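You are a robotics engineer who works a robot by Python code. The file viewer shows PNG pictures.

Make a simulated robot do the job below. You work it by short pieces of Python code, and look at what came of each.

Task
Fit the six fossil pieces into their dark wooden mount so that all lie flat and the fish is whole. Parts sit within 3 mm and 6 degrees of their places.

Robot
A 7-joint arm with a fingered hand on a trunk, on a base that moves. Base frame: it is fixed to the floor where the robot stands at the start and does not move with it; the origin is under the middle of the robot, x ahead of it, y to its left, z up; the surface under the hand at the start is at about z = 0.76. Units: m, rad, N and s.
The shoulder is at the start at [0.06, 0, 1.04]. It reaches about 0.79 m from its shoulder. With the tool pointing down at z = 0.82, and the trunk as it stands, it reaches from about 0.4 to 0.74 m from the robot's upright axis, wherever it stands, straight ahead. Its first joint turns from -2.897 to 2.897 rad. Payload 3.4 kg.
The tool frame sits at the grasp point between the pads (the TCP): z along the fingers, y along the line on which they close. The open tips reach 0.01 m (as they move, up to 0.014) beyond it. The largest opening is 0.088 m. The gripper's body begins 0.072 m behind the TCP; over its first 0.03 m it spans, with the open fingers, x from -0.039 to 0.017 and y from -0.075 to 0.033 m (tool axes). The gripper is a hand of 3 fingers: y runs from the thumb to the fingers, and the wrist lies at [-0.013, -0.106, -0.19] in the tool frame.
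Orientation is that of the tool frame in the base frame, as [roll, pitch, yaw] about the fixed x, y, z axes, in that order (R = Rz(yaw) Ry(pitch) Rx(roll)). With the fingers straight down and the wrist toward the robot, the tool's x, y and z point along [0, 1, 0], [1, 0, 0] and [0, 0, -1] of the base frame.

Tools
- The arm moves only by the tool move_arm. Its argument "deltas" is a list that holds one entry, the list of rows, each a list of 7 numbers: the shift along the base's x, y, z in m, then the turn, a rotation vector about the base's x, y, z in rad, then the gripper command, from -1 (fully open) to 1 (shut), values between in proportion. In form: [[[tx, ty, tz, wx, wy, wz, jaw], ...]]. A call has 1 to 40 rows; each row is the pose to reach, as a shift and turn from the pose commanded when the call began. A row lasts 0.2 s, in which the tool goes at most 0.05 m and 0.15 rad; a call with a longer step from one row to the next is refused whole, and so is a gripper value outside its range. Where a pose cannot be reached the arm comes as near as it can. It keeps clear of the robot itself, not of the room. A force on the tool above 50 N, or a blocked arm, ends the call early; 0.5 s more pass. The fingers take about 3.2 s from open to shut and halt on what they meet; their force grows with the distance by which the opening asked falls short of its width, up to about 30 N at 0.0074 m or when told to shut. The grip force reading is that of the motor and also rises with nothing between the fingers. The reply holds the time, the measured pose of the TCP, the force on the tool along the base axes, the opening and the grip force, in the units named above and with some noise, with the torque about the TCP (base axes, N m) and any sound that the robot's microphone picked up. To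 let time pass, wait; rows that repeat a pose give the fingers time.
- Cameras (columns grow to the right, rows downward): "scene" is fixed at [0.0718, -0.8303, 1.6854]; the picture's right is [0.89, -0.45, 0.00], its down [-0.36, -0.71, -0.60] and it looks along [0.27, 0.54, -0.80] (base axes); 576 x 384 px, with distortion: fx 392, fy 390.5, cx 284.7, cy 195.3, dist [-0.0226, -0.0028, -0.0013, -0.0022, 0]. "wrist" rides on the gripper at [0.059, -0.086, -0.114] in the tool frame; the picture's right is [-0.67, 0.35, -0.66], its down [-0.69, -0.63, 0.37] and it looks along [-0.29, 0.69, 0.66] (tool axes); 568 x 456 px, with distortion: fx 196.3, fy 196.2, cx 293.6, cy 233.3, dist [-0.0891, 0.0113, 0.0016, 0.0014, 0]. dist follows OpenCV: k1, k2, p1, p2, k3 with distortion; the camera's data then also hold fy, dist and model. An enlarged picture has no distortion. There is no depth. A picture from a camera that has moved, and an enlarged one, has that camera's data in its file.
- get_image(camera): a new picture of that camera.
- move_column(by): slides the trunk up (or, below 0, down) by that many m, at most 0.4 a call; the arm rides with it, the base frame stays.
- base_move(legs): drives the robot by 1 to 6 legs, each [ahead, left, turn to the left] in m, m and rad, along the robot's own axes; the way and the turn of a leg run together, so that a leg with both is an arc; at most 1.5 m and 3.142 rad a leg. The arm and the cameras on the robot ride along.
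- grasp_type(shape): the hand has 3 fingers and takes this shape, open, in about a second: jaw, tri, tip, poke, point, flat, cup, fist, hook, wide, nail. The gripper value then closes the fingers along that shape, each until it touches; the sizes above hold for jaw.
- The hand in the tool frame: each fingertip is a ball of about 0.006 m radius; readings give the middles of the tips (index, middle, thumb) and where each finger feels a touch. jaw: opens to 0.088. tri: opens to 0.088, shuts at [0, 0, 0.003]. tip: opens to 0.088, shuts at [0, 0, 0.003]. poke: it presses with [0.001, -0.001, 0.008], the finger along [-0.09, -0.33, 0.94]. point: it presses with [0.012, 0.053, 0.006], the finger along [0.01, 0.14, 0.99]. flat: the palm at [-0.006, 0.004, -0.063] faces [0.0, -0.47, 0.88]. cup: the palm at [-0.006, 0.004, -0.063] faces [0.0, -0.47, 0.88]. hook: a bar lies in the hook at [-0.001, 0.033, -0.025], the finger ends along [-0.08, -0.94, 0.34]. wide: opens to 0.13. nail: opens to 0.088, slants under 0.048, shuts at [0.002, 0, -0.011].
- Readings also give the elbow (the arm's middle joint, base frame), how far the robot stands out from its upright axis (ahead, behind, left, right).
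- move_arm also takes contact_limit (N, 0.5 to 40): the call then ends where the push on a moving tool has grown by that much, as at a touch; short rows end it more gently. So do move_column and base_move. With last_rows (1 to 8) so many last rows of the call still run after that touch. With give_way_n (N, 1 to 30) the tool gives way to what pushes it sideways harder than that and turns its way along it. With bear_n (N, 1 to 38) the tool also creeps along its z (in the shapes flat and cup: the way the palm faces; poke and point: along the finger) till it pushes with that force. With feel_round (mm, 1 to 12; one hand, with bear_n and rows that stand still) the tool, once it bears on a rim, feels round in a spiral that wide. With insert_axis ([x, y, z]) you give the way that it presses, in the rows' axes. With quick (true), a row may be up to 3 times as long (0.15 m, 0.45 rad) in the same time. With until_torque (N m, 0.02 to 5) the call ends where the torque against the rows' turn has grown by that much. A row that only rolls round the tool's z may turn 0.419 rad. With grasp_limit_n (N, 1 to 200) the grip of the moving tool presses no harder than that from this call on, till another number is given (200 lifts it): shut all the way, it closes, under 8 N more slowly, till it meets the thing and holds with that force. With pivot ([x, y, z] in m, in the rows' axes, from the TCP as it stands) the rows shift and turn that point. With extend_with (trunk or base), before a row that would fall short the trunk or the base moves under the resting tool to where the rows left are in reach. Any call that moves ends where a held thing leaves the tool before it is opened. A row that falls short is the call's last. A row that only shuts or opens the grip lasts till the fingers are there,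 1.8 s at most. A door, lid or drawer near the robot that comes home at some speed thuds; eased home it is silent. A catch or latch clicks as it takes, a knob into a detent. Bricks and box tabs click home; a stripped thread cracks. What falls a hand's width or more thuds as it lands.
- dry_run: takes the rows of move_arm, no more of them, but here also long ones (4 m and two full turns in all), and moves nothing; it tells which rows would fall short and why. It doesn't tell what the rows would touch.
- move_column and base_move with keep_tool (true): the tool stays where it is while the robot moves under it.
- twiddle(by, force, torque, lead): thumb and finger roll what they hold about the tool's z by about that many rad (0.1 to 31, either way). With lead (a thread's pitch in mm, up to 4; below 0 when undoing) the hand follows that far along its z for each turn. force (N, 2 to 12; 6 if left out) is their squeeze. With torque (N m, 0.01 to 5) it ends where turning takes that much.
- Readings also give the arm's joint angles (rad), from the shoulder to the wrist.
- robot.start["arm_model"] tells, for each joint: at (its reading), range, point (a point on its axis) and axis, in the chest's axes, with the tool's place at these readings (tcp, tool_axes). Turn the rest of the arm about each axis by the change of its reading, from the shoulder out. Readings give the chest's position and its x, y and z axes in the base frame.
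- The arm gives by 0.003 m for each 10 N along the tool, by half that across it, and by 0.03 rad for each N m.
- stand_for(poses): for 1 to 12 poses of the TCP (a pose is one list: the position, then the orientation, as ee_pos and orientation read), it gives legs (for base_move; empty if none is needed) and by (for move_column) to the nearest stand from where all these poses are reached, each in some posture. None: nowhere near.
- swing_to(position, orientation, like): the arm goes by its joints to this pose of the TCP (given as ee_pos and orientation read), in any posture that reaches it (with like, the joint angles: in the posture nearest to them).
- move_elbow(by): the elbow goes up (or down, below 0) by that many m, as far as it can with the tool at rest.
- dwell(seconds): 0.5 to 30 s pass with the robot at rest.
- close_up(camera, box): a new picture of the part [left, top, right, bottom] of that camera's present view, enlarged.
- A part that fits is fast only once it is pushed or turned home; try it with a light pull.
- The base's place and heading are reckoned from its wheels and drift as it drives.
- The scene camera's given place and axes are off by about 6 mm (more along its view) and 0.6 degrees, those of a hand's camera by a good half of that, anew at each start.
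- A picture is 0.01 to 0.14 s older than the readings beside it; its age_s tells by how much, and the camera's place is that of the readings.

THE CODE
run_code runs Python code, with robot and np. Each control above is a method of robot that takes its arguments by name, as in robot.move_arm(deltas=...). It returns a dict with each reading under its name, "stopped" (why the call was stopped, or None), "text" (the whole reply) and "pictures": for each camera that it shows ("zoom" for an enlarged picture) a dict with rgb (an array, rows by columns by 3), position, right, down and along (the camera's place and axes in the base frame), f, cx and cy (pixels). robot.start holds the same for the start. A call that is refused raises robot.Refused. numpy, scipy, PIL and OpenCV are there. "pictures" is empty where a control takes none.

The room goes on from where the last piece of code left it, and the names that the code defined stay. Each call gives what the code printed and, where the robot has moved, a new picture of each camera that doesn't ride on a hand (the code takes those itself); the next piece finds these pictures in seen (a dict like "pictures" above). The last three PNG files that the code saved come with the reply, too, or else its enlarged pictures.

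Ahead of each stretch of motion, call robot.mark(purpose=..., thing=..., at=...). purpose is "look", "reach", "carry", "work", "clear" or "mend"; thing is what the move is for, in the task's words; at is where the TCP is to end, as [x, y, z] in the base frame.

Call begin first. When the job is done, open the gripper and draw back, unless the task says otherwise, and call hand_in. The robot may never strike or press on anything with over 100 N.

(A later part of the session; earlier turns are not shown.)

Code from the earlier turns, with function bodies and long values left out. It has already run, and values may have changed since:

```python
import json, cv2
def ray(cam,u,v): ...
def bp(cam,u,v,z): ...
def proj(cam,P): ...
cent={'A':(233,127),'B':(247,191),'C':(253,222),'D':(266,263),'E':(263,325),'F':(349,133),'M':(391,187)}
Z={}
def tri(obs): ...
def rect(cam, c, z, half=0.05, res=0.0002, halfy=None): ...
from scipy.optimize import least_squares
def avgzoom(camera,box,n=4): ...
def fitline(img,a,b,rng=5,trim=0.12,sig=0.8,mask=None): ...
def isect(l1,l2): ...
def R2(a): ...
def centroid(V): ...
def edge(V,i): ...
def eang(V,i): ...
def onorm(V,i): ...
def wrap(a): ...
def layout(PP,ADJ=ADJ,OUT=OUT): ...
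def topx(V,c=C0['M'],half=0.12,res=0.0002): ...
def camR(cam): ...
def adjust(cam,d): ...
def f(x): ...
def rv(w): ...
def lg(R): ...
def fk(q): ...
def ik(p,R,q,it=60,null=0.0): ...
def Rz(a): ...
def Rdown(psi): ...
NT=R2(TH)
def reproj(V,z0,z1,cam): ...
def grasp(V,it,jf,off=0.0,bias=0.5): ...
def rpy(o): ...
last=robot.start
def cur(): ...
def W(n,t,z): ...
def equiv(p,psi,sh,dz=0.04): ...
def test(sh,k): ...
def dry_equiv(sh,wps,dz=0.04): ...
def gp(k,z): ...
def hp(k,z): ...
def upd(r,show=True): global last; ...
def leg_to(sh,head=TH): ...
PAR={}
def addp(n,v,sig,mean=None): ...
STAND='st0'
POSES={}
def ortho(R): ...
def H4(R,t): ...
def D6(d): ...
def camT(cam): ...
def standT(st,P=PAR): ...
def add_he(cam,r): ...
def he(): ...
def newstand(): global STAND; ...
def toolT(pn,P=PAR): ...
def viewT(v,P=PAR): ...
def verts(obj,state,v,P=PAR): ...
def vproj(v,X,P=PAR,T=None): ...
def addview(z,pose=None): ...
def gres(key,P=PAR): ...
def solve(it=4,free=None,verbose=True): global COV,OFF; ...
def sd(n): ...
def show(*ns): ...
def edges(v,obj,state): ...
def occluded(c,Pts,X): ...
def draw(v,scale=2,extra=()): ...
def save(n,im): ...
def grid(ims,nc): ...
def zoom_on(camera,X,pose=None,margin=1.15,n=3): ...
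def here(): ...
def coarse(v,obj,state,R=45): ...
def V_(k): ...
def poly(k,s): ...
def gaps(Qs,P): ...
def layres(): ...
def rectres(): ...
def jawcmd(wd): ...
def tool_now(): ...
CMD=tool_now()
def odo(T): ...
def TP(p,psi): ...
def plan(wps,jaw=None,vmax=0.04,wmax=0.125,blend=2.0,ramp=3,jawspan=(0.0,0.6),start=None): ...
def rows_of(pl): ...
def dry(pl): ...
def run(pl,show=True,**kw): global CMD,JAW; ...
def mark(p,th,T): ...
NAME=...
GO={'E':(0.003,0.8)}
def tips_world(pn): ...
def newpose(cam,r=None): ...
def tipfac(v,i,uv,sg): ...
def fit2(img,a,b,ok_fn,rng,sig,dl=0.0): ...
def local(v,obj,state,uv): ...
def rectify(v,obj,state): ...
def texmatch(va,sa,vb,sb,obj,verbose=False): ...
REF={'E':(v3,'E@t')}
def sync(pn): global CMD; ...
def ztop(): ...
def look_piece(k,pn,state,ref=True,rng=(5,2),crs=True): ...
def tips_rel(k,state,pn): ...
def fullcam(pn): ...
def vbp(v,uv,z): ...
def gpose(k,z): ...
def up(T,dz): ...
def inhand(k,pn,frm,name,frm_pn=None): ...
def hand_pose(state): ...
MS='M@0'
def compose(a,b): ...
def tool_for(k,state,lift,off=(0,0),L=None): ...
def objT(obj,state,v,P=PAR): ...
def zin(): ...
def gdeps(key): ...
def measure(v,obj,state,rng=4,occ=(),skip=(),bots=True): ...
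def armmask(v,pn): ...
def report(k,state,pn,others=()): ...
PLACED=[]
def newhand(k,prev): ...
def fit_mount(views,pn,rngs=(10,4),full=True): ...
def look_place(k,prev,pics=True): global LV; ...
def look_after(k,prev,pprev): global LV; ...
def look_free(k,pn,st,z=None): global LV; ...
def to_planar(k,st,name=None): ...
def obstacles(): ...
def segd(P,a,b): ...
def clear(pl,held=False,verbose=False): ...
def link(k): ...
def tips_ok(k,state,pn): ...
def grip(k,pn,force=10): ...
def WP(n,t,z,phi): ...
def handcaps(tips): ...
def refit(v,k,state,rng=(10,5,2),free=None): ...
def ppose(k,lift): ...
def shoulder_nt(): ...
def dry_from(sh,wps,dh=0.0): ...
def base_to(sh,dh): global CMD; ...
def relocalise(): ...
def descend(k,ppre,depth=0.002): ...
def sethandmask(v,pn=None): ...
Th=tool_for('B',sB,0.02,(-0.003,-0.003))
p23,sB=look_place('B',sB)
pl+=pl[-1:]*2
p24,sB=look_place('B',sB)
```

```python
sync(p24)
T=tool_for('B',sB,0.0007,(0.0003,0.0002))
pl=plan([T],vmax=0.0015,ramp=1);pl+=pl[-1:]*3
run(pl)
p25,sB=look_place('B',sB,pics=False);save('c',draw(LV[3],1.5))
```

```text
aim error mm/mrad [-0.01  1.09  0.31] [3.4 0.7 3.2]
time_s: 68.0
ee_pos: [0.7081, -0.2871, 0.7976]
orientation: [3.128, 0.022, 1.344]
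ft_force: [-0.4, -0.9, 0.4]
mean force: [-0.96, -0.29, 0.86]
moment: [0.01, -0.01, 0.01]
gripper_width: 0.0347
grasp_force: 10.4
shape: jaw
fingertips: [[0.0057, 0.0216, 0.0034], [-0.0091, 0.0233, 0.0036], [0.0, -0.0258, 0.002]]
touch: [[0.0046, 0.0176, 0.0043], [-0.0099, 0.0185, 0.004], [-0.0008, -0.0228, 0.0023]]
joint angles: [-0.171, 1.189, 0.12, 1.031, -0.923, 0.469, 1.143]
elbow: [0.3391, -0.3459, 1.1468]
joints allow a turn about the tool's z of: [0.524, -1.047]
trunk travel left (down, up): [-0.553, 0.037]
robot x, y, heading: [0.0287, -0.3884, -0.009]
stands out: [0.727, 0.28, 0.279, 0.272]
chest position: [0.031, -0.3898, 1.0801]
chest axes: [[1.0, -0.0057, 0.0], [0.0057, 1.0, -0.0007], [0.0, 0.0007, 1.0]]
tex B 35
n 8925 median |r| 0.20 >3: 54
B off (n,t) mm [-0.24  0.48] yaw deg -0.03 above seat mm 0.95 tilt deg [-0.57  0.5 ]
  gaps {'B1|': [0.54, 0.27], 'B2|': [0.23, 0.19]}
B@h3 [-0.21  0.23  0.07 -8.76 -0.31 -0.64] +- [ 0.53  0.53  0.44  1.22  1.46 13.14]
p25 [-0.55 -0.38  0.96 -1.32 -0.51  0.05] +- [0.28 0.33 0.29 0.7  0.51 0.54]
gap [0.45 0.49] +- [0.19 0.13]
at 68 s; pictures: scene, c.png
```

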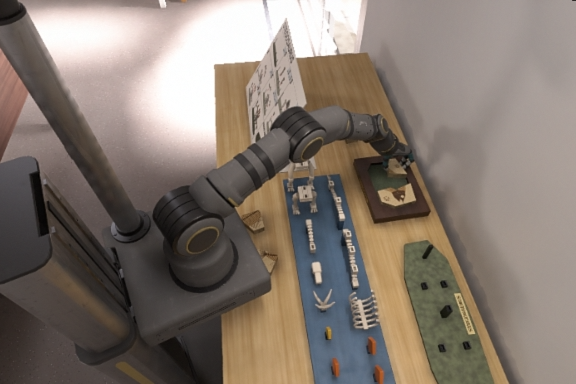

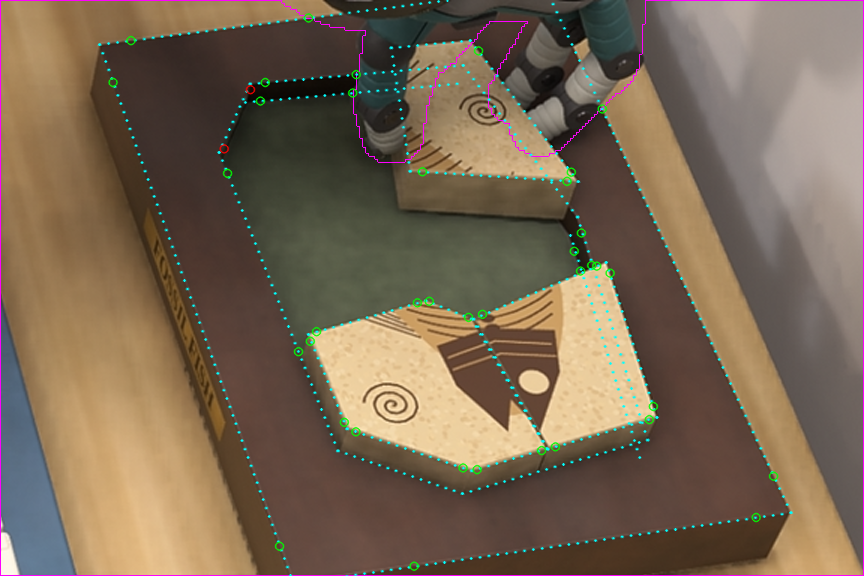

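```python
Tu=up(CMD,0.06);mark('clear',NAME['B'],Tu)
run([(CMD,jawcmd(0.054))],show=False)
pl=plan([Tu],vmax=0.025,ramp=2);pl+=pl[-1:];run(pl)
p26,fB=look_after('B',sB,p25);look_free('B',p26,fB,zin());show('gap')
```

```text
time_s: 71.5
ee_pos: [0.7069, -0.2871, 0.8589]
orientation: [3.129, 0.021, 1.34]
ft_force: [-0.7, 0.6, -0.4]
moment: [-0.03, 0.03, 0.02]
gripper_width: 0.0537
grasp_force: 0.1
shape: jaw
fingertips: [[0.0051, 0.0324, 0.0034], [-0.0089, 0.0335, 0.0032], [0.0, -0.034, 0.0017]]
joint angles: [-0.138, 1.045, 0.178, 1.091, -0.867, 0.55, 1.047]
elbow: [0.3303, -0.3568, 1.179]
joints allow a turn about the tool's z of: [0.698, -1.222]
trunk travel left (down, up): [-0.553, 0.037]
robot x, y, heading: [0.0287, -0.3884, -0.009]
stands out: [0.733, 0.28, 0.279, 0.272]
chest position: [0.0312, -0.3898, 1.0801]
chest axes: [[1.0, -0.0058, -0.0002], [0.0058, 1.0, -0.0007], [0.0002, 0.0007, 1.0]]
tex B 52
n 9897 median |r| 0.20 >3: 56
B off (n,t) mm [-0.48  0.1 ] yaw deg 0.21 above seat mm 0.16 tilt deg [ 0.04 -0.04]
  gaps {'B1|': [0.85, 0.86], 'B2|': [0.36, 0.45]}
gap [0.46 0.48] +- [0.19 0.13]
at 71 s; pictures: scene, a.png, b.png, c.png
```

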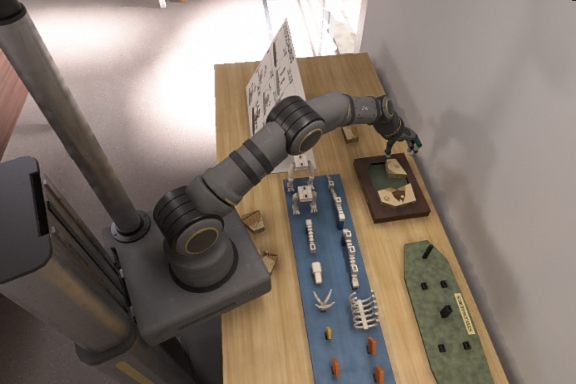

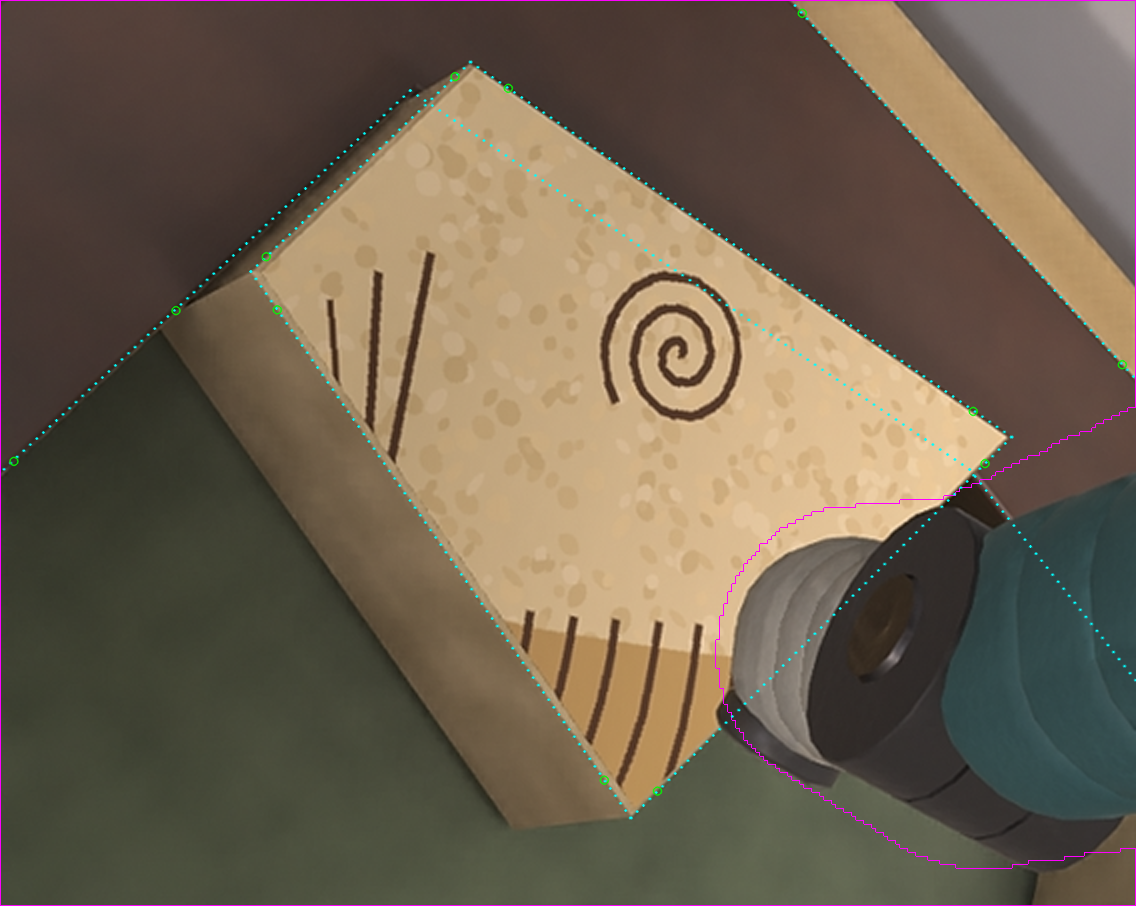

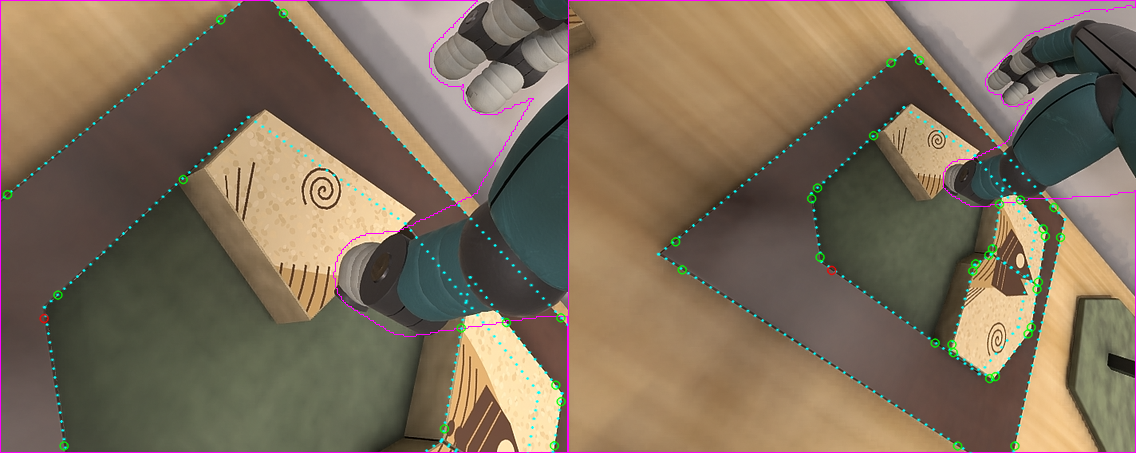

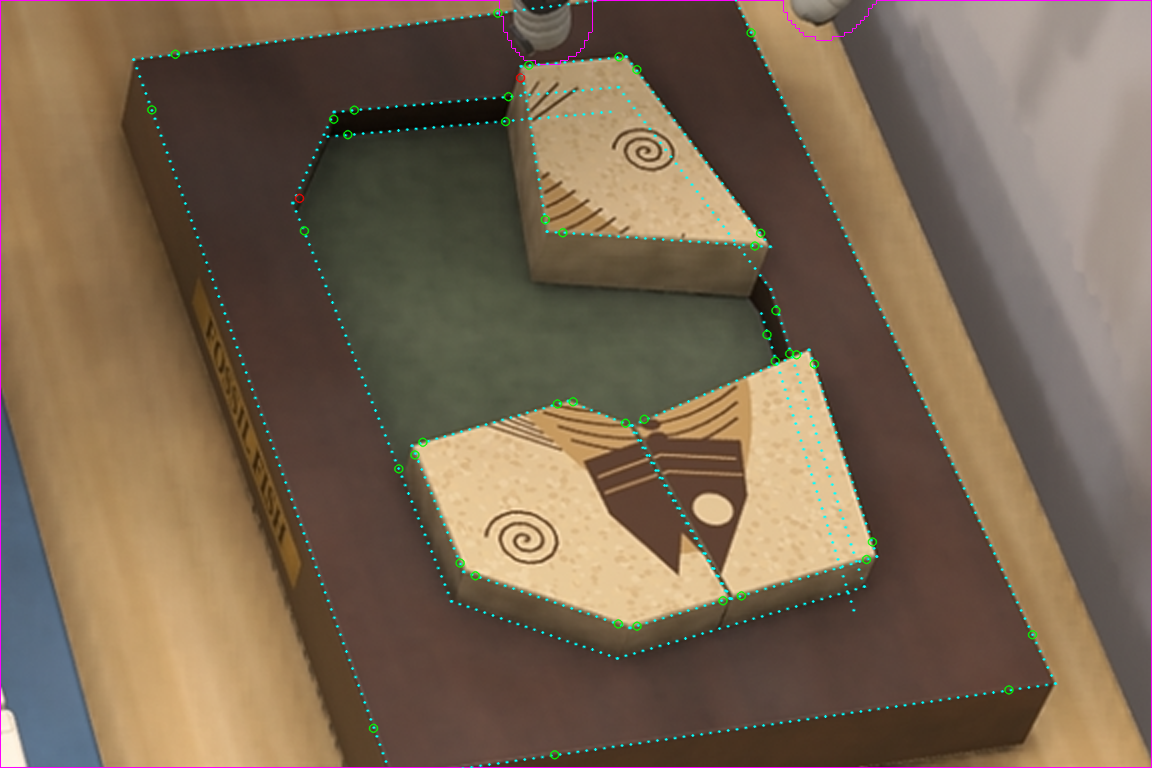

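```python
def mount_shift():
    u,v=cent['M'];h=38;z=avgzoom('scene',[u-1.5*h,v-h,u+1.5*h,v+h]);out=[]
    for sl in (np.s_[325:382,175:260],np.s_[280:350,430:520],np.s_[30:100,80:150]):
        a=Z['M']['rgbf'].mean(2)[sl];b=z['rgbf'].mean(2)[sl];f_=lambda x:np.log(x+20).astype(np.float32)
        try: _,Wm=cv2.findTransformECC(f_(a),f_(b),np.eye(2,3,dtype=np.float32),cv2.MOTION_TRANSLATION,(3,100,1e-6),None,3);out.append(Wm[:,2].round(2))
        except Exception as e: out.append(None)
    print('mount corner shifts px (0.6 mm each)',out)
mount_shift()
to_planar('B',fB);sync(p26)
T,wd=gpose('C',0.83);print(wd)
pl=plan([WP(0.72,-0.08,0.97,-6),WP(0.54,-0.135,1.0,-38),WP(0.35,-0.155,0.975,-70),T],jaw=jawcmd(wd+0.016),blend=3);pl+=pl[-1:]*2
clear(pl);dry(pl+[(gpose('C',0.778)[0],pl[-1][1])]);clear([(gpose('C',0.778)[0],0)])
```

```text
mount corner shifts px (0.6 mm each) [array([-0.04, -0.11], dtype=float32), array([-0.04,  0.01], dtype=float32), array([ 0.26, -0.16], dtype=float32)]
n 9897 median |r| 0.21 >3: 56
aim error mm/mrad [0.21 0.05 0.5 ] [-3.4 -3.5 -0.7]
0.05985278569148063
{'sign': (0.066, 'cam', 8), 'hip1': (0.057, 'cam', 19), 'hip2': (0.083, 'fing', 17), 'kit': (0.077, 'fing', 18), 'post': (0.211, 'fing', 5), 'wall': (0.034, 'fing', 0)} end q [-0.83  0.46  0.14  2.33 -0.45  0.99  2.98]
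23 rows: every row is in reach
{'sign': (0.062, 'cam', 0), 'hip1': (0.044, 'cam', 0), 'hip2': (0.063, 'cam', 0), 'kit': (0.062, 'cam', 0), 'post': (0.385, 'fing', 0), 'wall': (0.464, 'cam', 0)} end q [-0.99  0.66 -0.01  2.26 -0.41  0.83  2.99]
at 71 s; pictures: scene, 514_zoom.png, 515_zoom.png, 516_zoom.png
```

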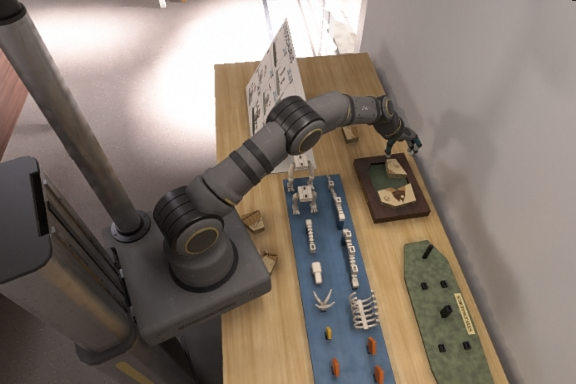

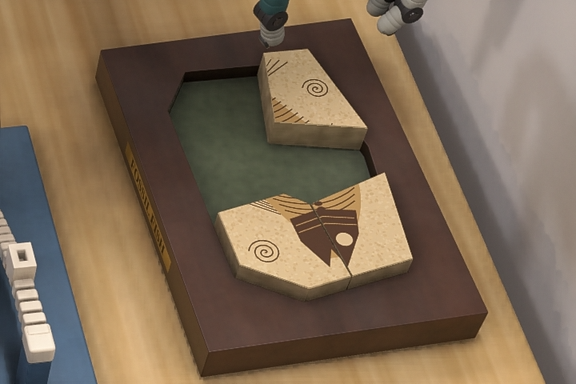

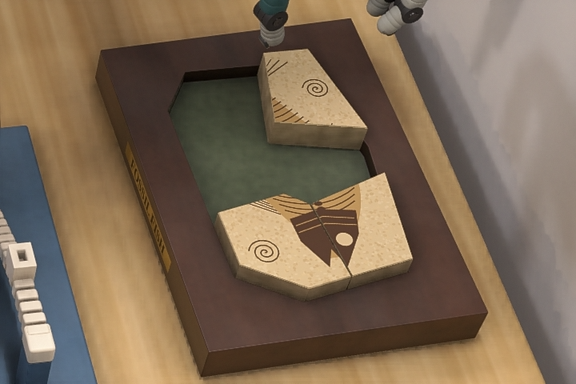

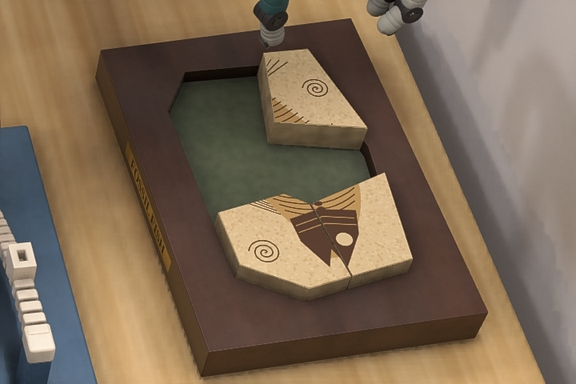

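```python
mark('reach',NAME['C'],gpose('C',0.779)[0]);run(pl)
p27=here();vc=look_piece('C',p27,'C@t');REF['C']=(vc,'C@t');link('C');show(p27,STAND,'gap');tips_rel('C','C@t',p27)
save('a',draw(vc));save('w',POSES[p27]['full']['rgb'])
dry(plan([gpose('C',ztop()-0.002)[0]],vmax=0.02))
```

```text
time_s: 75.9
ee_pos: [0.2619, -0.2588, 0.8294]
orientation: [3.138, -0.004, -0.071]
ft_force: [0.2, -1.2, -0.3]
mean force: [0.24, -0.12, -0.51]
moment: [-0.03, 0.0, -0.01]
gripper_width: 0.0749
grasp_force: 0.1
shape: jaw
fingertips: [[0.0049, 0.0429, 0.0037], [-0.0105, 0.0444, 0.0031], [0.0003, -0.045, 0.002]]
joint angles: [-0.77, 0.476, 0.206, 2.313, -0.483, 1.009, 3.014]
elbow: [0.1952, -0.2832, 1.2954]
joints allow a turn about the tool's z of: [0.524, -0.349]
trunk travel left (down, up): [-0.553, 0.037]
robot x, y, heading: [0.0287, -0.3884, -0.009]
stands out: [0.313, 0.28, 0.295, 0.272]
chest position: [0.0296, -0.3909, 1.0789]
chest axes: [[1.0, -0.0058, 0.0005], [0.0058, 1.0, -0.001], [-0.0005, 0.001, 1.0]]
coarse [-13.  -1.]
65 65 n 10171 median |r| 0.21 >3: 58
p27 [ 2.26  0.11 -0.86  0.73  0.58 -0.38] +- [0.36 0.38 0.31 1.07 1.02 0.81]
st2 [ 1.3  -7.75 -0.74] +- [0.8  0.84 1.56]
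gap [0.35 0.57] +- [0.18 0.13]
index centre off face 12.2, below top -44.2, along 19.3 of 27.6
middle centre off face 13.6, below top -44.7, along 3.9 of 27.6
thumb centre off face 16.0, below top -45.5, along 21.9 of 48.4
6 rows: every row is in reach
at 76 s; pictures: scene, a.png, w.png
```

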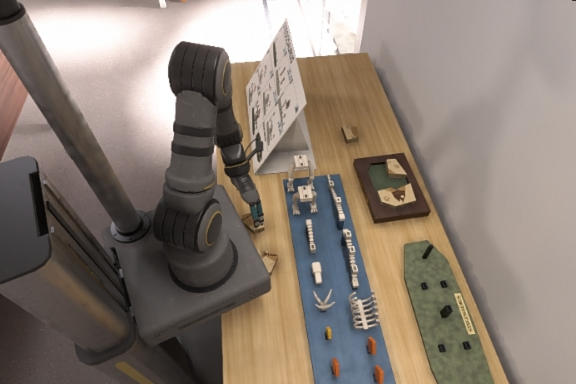

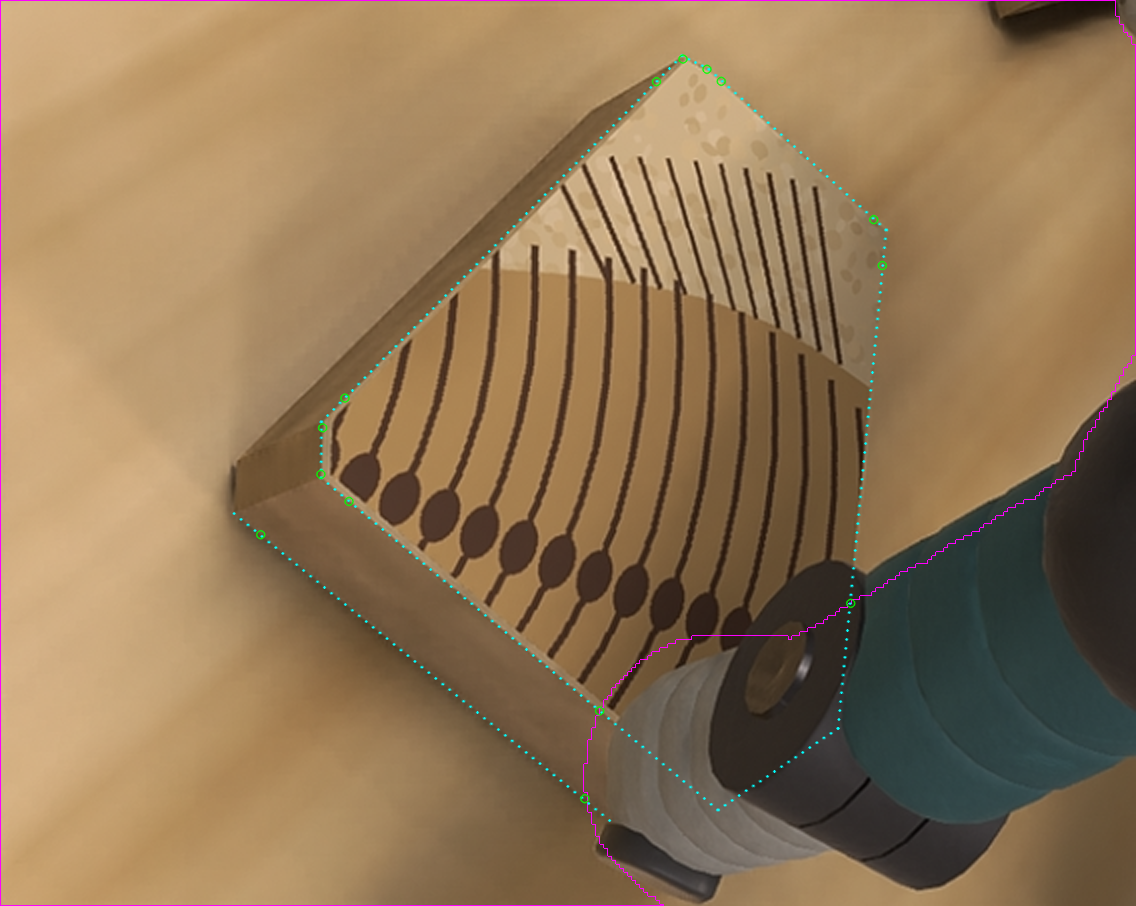

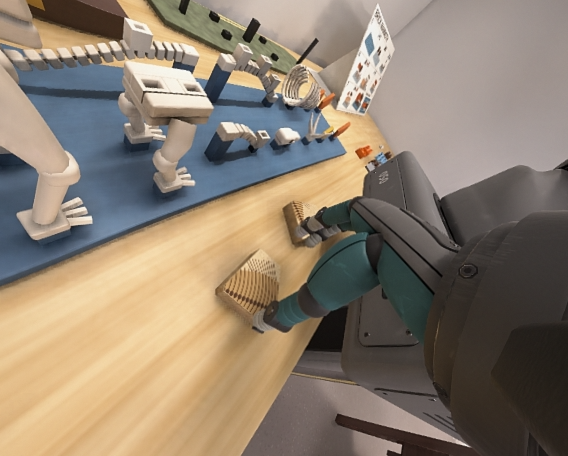

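```python
GO['C']=(0.0045,0.8)
T,_=gpose('C',ztop()-0.002);Tl=np.linalg.inv(objT('C','C@t',None))@standT(STAND)@T;p=np.array(last['fingertips'])@Tl[:3,:3].T+Tl[:3,3];a,b=edge(V_('C'),1);print('planned along',(p[:2,:2]-a)@(b-a)/np.linalg.norm(b-a)*1e3)
p28,ok=descend('C',p27,0.0018)
if ok: p29,sC=grip('C',p28)
```

```text
planned along [20.5818  5.1687]
aim error mm/mrad [ 0.63  0.8  -1.66] [-4.6 -3.6  1.1]
tex C 57
index centre off face 13.9, below top 4.7, along 20.0 of 27.6
middle centre off face 15.2, below top 4.1, along 4.6 of 27.6
thumb centre off face 14.3, below top 3.2, along 21.0 of 48.4
time_s: 79.1
ee_pos: [0.2626, -0.26, 0.7813]
orientation: [3.139, 0.003, -0.069]
ft_force: [-1.1, -0.4, -0.2]
mean force: [-0.06, -0.2, 0.14]
moment: [0.01, 0.02, 0.0]
gripper_width: 0.0544
grasp_force: 10.3
shape: jaw
fingertips: [[0.0049, 0.0329, 0.0027], [-0.0094, 0.0331, 0.0032], [-0.0007, -0.034, 0.0035]]
touch: [[0.0056, 0.0291, 0.0033], [-0.0085, 0.0288, 0.0023], [0.0001, -0.0302, 0.0028]]
joint angles: [-0.922, 0.654, 0.04, 2.258, -0.456, 0.859, 3.005]
elbow: [0.2056, -0.2442, 1.2648]
joints allow a turn about the tool's z of: [2.094, -0.175]
trunk travel left (down, up): [-0.553, 0.037]
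robot x, y, heading: [0.0287, -0.3884, -0.009]
stands out: [0.315, 0.28, 0.293, 0.272]
chest position: [0.0303, -0.3907, 1.079]
chest axes: [[1.0, -0.0058, 0.0005], [0.0058, 1.0, -0.001], [-0.0005, 0.001, 1.0]]
tex C 50
C@h0 [-0.3  -0.04  0.09 -2.25 -3.35 -3.37] +- [0.06 0.1  0.12 1.27 1.27 0.64]
index centre off face 4.1, below top 4.0, along 20.4 of 27.6
middle centre off face 4.2, below top 4.4, along 6.1 of 27.6
thumb centre off face 3.1, below top 4.6, along 21.5 of 48.4
at 79 s; pictures: scene, a.png, b.png
```

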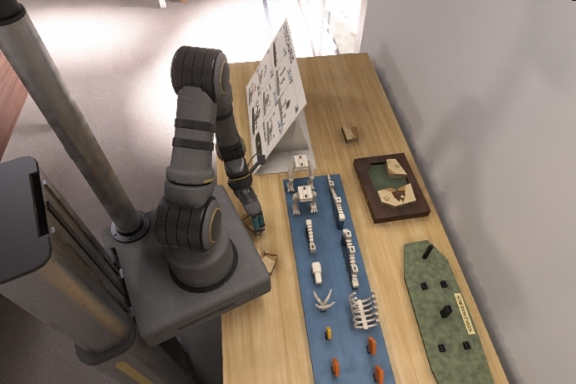

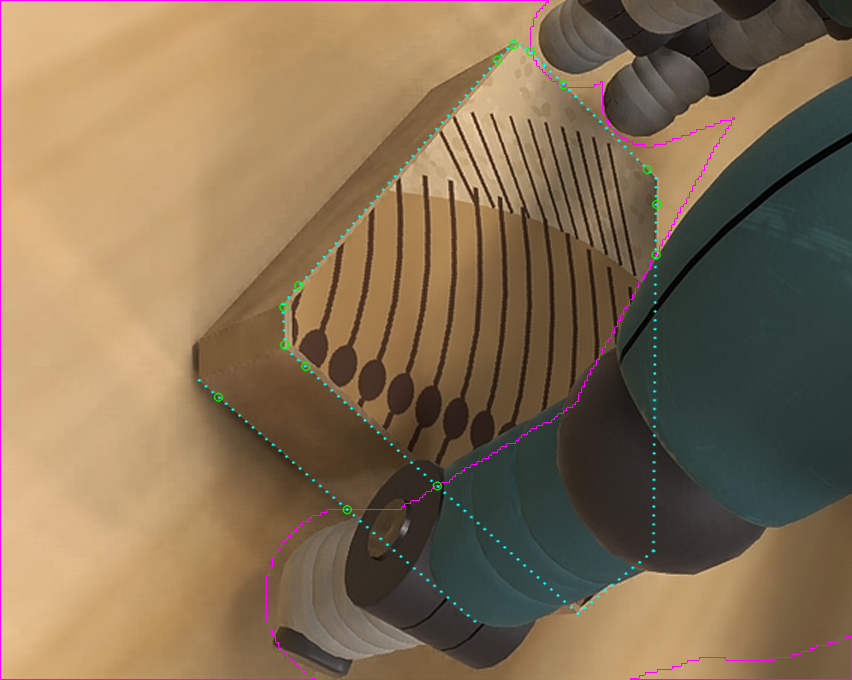

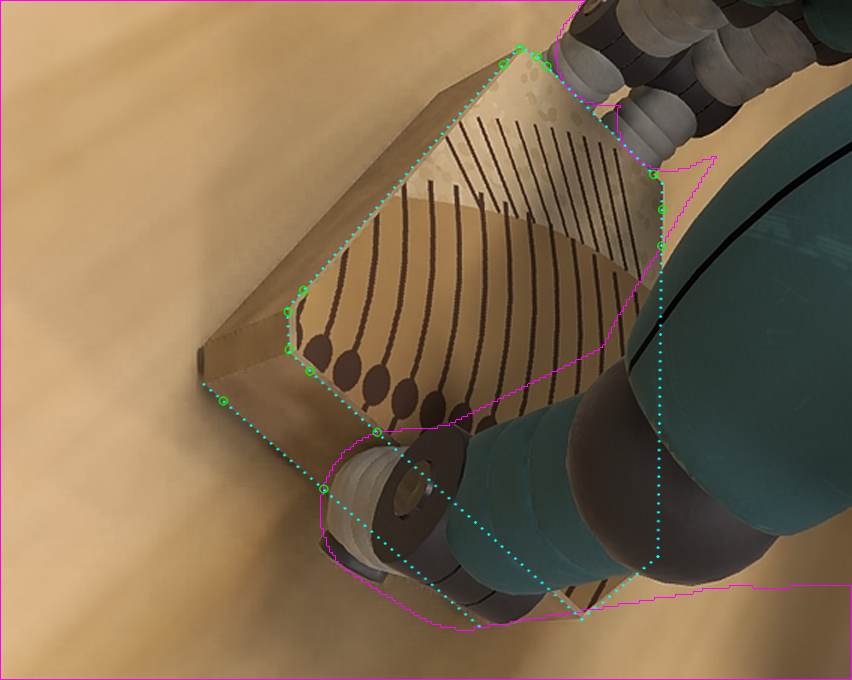

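```python
from scipy.optimize import linprog
def inmount(s): m=PAR[MS];return np.r_[R2(-m[2])@(s[:2]-m[:2]),s[2]-m[2]]
def best_pose(k,verbose=True):
    Qs={o:poly(o,inmount(PAR[s_])) for o,s_ in PLACED};L0=PAR['L'+k].copy()
    def g(L): return np.concatenate([b for a,b in gaps({**Qs,k:poly(k,L)},V_('P')).items() if k in a])*1e3
    s=least_squares(lambda d:np.exp(-g(L0+d*[1e-3,1e-3,1e-2])/0.35),np.zeros(3));L=L0+s.x*[1e-3,1e-3,1e-2]
    if verbose: print('best off',(s.x[:2]@NT).round(2),'deg %.2f'%np.degrees(s.x[2]/100),'gaps',g(L).round(2))
    return L
LC=best_pose('C')
Th=tool_for('C',sC,0.029,L=LC)
pl=plan([up(CMD,0.08),WP(0.355,-0.158,0.985,-68),WP(0.56,-0.14,1.0,-36),WP(0.74,-0.09,0.95,-8),up(Th,0.05),Th],blend=3);pl+=pl[-1:]*2
clear(pl,held=True)
if dry(pl+[(tool_for('C',sC,0),1.0)]):
    mark('carry',NAME['C'],tool_for('C',sC,0));run(pl)
    p30,sC=look_place('C',sC);tips_rel('C',sC,p30)
```

```text
best off [-0.31  0.03] deg 0.22 gaps [0.8  0.84 0.6  0.56 0.55 0.63 0.86 1.   0.96 0.96]
{'sign': (0.064, 'cam', 0), 'hip1': (0.042, 'cam', 0), 'hip2': (0.058, 'piece', 3), 'kit': (0.061, 'piece', 3), 'post': (0.149, 'piece', 19), 'wall': (0.033, 'fing', 23)} end q [-0.23  1.03 -0.08  1.22 -0.72  0.45  1.2 ]
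25 rows: every row is in reach
time_s: 84.0
ee_pos: [0.6875, -0.336, 0.8271]
orientation: [-3.136, 0.006, 1.149]
ft_force: [0.0, -0.4, -0.5]
mean force: [0.26, 0.01, -1.12]
moment: [0.06, -0.03, 0.03]
gripper_width: 0.0549
grasp_force: 10.4
shape: jaw
fingertips: [[0.0052, 0.0324, 0.004], [-0.0094, 0.0331, 0.0032], [-0.0007, -0.034, 0.0035]]
touch: [[0.0052, 0.0292, 0.0045], [-0.0093, 0.0288, 0.0029], [-0.0002, -0.0296, 0.0031]]
joint angles: [-0.291, 1.031, -0.18, 1.227, -0.564, 0.428, 1.114]
elbow: [0.3261, -0.3304, 1.1825]
joints allow a turn about the tool's z of: [0.698, -1.571]
trunk travel left (down, up): [-0.553, 0.037]
robot x, y, heading: [0.0287, -0.3884, -0.009]
stands out: [0.71, 0.28, 0.279, 0.272]
chest position: [0.0311, -0.3899, 1.081]
chest axes: [[1.0, -0.0058, -0.0002], [0.0058, 1.0, -0.0008], [0.0002, 0.0008, 1.0]]
tex C 50
n 11599 median |r| 0.21 >3: 67
C off (n,t) mm [-0.63 -2.83] yaw deg 0.21 above seat mm 29.03 tilt deg [0.45 0.76]
  gaps {'AC': [-1.96, -1.97], 'BC': [3.75, 3.7], 'CE': [-2.23, -2.16], 'C1|': [1.16, 1.32], 'C2|': [2.23, 2.32]}
C@h1 [ 0.15  0.16 -0.19 -7.21  5.92  2.76] +- [ 0.42  0.43  0.42  0.97  0.95 10.48]
p30 [-0.06  0.09  0.38 -0.44  0.92 -1.11] +- [0.24 0.26 0.22 0.59 0.55 0.45]
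gap [0.28 0.62] +- [0.17 0.12]
index centre off face 3.6, below top 4.9, along 20.4 of 27.6
middle centre off face 4.2, below top 4.2, along 5.8 of 27.6
thumb centre off face 3.2, below top 4.5, along 21.7 of 48.5
at 84 s; pictures: scene, a.png, b.png, c.png
```

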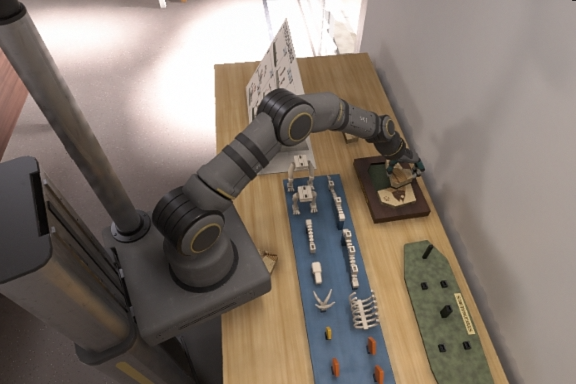

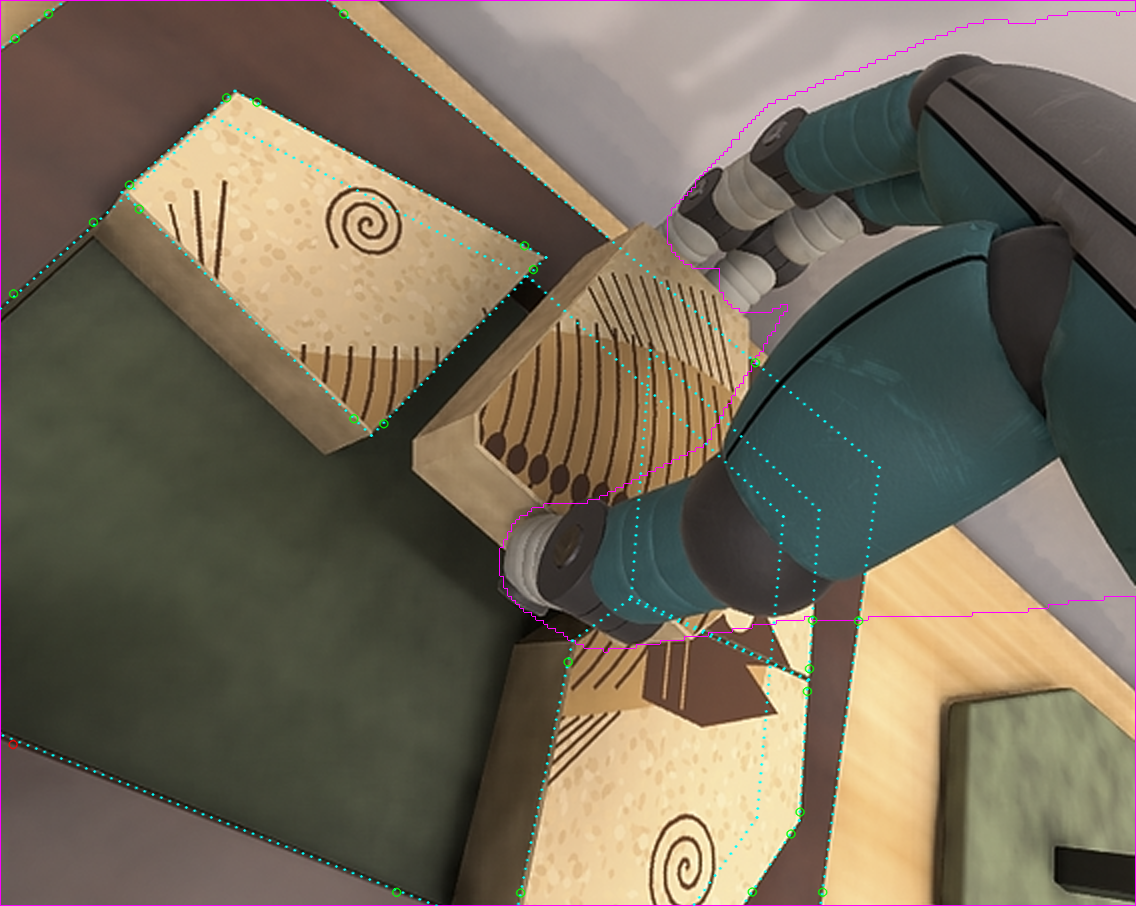

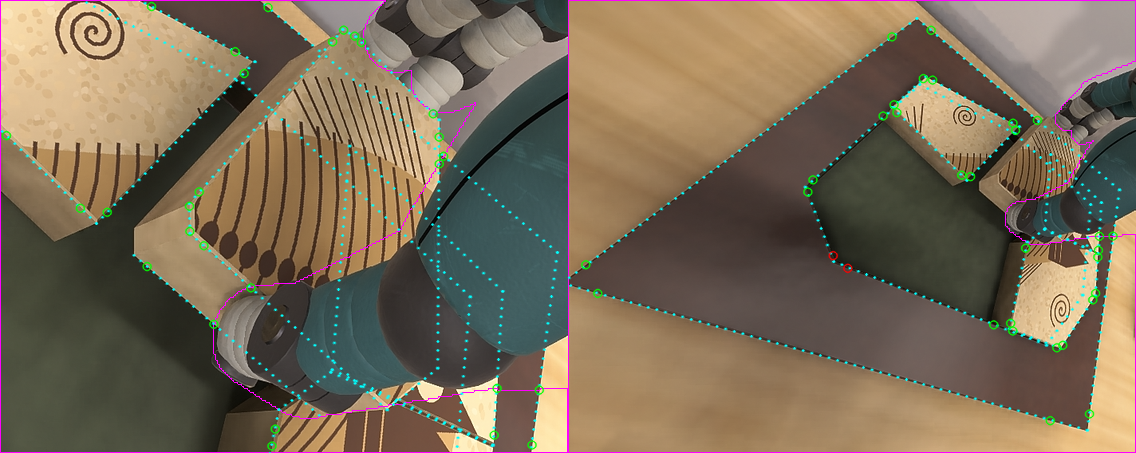

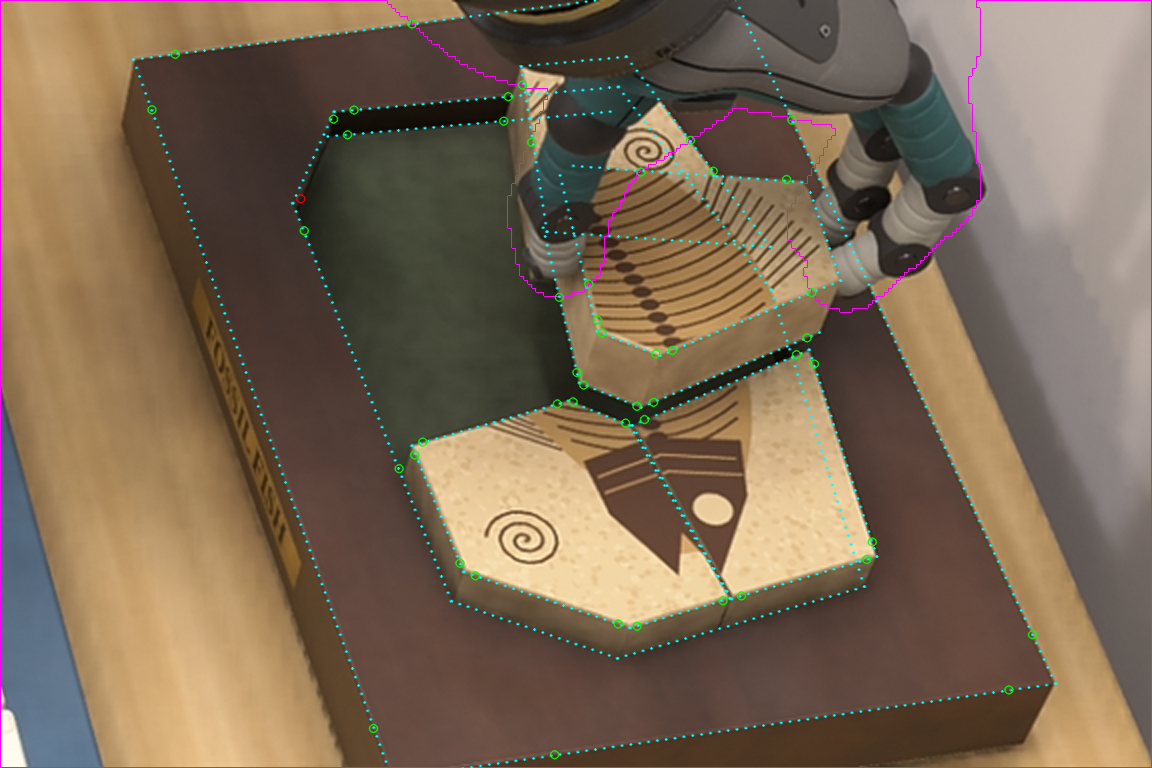

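```python
sync(p30);LC=best_pose('C')
pl=plan([tool_for('C',sC,0.0228,L=LC)],vmax=0.003,ramp=1);pl+=pl[-1:]*2
run(pl,contact_limit=2.5)
p31,sC=look_place('C',sC,pics=False);save('c',draw(LV[3],1.5))
```

```text
aim error mm/mrad [-1.43 -2.77  0.15] [-2.5  6.  -3.4]
best off [-0.29  0.02] deg 0.23 gaps [0.8  0.81 0.6  0.56 0.57 0.63 0.86 1.03 0.96 1.06]
time_s: 85.4
ee_pos: [0.6899, -0.3325, 0.8228]
orientation: [3.134, -0.008, 1.151]
ft_force: [-0.1, -0.5, -0.2]
mean force: [-0.38, 0.38, -0.96]
moment: [0.01, -0.02, 0.0]
gripper_width: 0.0549
grasp_force: 10.3
shape: jaw
fingertips: [[0.0052, 0.0324, 0.004], [-0.0094, 0.0331, 0.0032], [-0.0007, -0.034, 0.0035]]
touch: [[0.0054, 0.0296, 0.0042], [-0.0099, 0.0289, 0.0028], [0.0004, -0.0299, 0.0025]]
joint angles: [-0.302, 1.049, -0.192, 1.222, -0.565, 0.405, 1.138]
elbow: [0.3245, -0.3272, 1.1836]
joints allow a turn about the tool's z of: [0.698, -1.571]
trunk travel left (down, up): [-0.553, 0.037]
robot x, y, heading: [0.0287, -0.3884, -0.009]
stands out: [0.711, 0.28, 0.279, 0.272]
chest position: [0.0311, -0.3899, 1.081]
chest axes: [[1.0, -0.0058, -0.0002], [0.0058, 1.0, -0.0008], [0.0002, 0.0007, 1.0]]
tex C 50
n 12829 median |r| 0.22 >3: 71
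C off (n,t) mm [0.45 0.8 ] yaw deg 0.18 above seat mm 23.46 tilt deg [-0.18  0.  ]
  gaps {'AC': [1.3, 1.27], 'BC': [-0.31, -0.4], 'CE': [1.67, 1.74], 'C1|': [0.13, 0.28], 'C2|': [-0.01, 0.09]}
C@h2 [-0.03 -0.01  0.02 -0.32 -0.01 -0.57] +- [ 0.42  0.42  0.42  0.96  0.92 10.37]
p31 [ 0.11  0.38 -0.04 -1.94 -1.33  0.47] +- [0.22 0.24 0.21 0.55 0.49 0.42]
gap [0.25 0.64] +- [0.17 0.12]
at 85 s; pictures: scene, c.png
```

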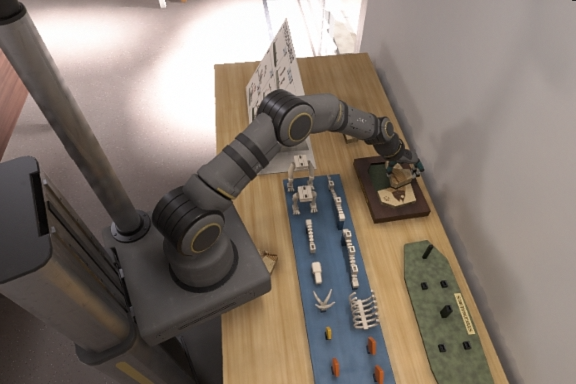

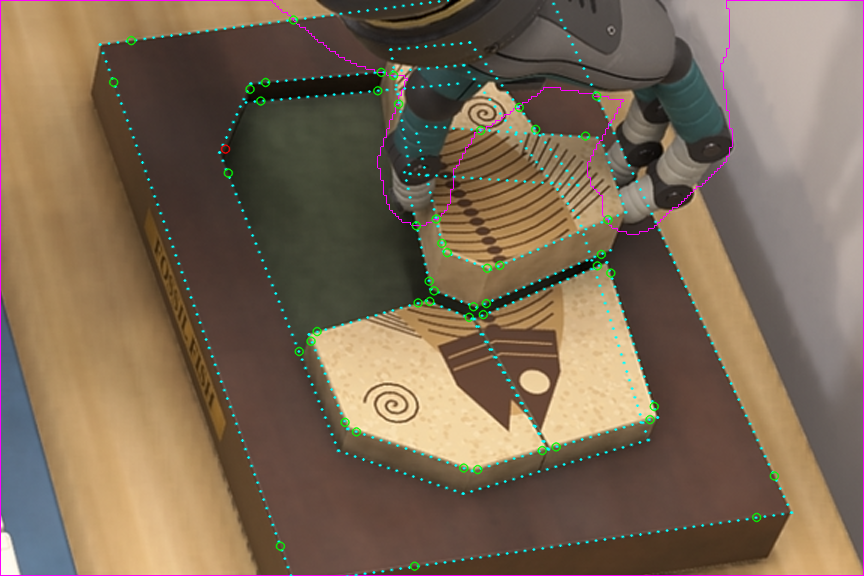

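```python
sync(p31)
off=(0.0,0.0002)
pl=plan([tool_for('C',sC,0.022,off),tool_for('C',sC,0.0012,off)],vmax=0.003,ramp=2,blend=0.3);pl+=pl[-1:]*2
run(pl,contact_limit=3.5)
p32,sC=look_place('C',sC,pics=False);save('a',draw(LV[2],1.5));save('c',draw(LV[3],1.5))
```

```text
aim error mm/mrad [1.04 0.54 0.65] [-0.8 -2.9 -0.3]
time_s: 88.0
ee_pos: [0.6901, -0.3345, 0.7993]
orientation: [3.134, -0.008, 1.151]
ft_force: [-0.9, 0.3, -1.0]
mean force: [-0.19, 0.23, -0.29]
moment: [-0.03, -0.01, -0.02]
gripper_width: 0.0549
grasp_force: 9.7
shape: jaw
fingertips: [[0.0052, 0.0324, 0.004], [-0.0094, 0.0331, 0.0032], [-0.0007, -0.034, 0.0035]]
touch: [[0.0049, 0.0289, 0.0034], [-0.0097, 0.0283, 0.0027], [-0.0003, -0.0298, 0.0027]]
joint angles: [-0.314, 1.112, -0.215, 1.194, -0.565, 0.374, 1.168]
elbow: [0.3297, -0.3215, 1.1664]
joints allow a turn about the tool's z of: [0.698, -1.396]
trunk travel left (down, up): [-0.553, 0.037]
robot x, y, heading: [0.0287, -0.3884, -0.009]
stands out: [0.711, 0.28, 0.279, 0.272]
chest position: [0.031, -0.3899, 1.081]
chest axes: [[1.0, -0.0057, -0.0001], [0.0057, 1.0, -0.0008], [0.0001, 0.0008, 1.0]]
tex C 50
n 13983 median |r| 0.23 >3: 77
C off (n,t) mm [0.   0.86] yaw deg 0.38 above seat mm 0.80 tilt deg [-0.12 -0.09]
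  gaps {'AC': [1.46, 1.61], 'BC': [-0.37, -0.27], 'CE': [1.48, 1.5], 'C1|': [0.58, 0.82], 'C2|': [0.46, 0.56]}
C@h3 [-0.28  0.09  0.25  2.98  1.65  3.1 ] +- [ 0.42  0.42  0.42  0.97  0.93 10.27]
p32 [0.62 0.94 0.29 0.39 0.76 0.5 ] +- [0.21 0.23 0.2  0.53 0.51 0.39]
gap [0.23 0.66] +- [0.17 0.12]
at 88 s; pictures: scene, a.png, c.png
```

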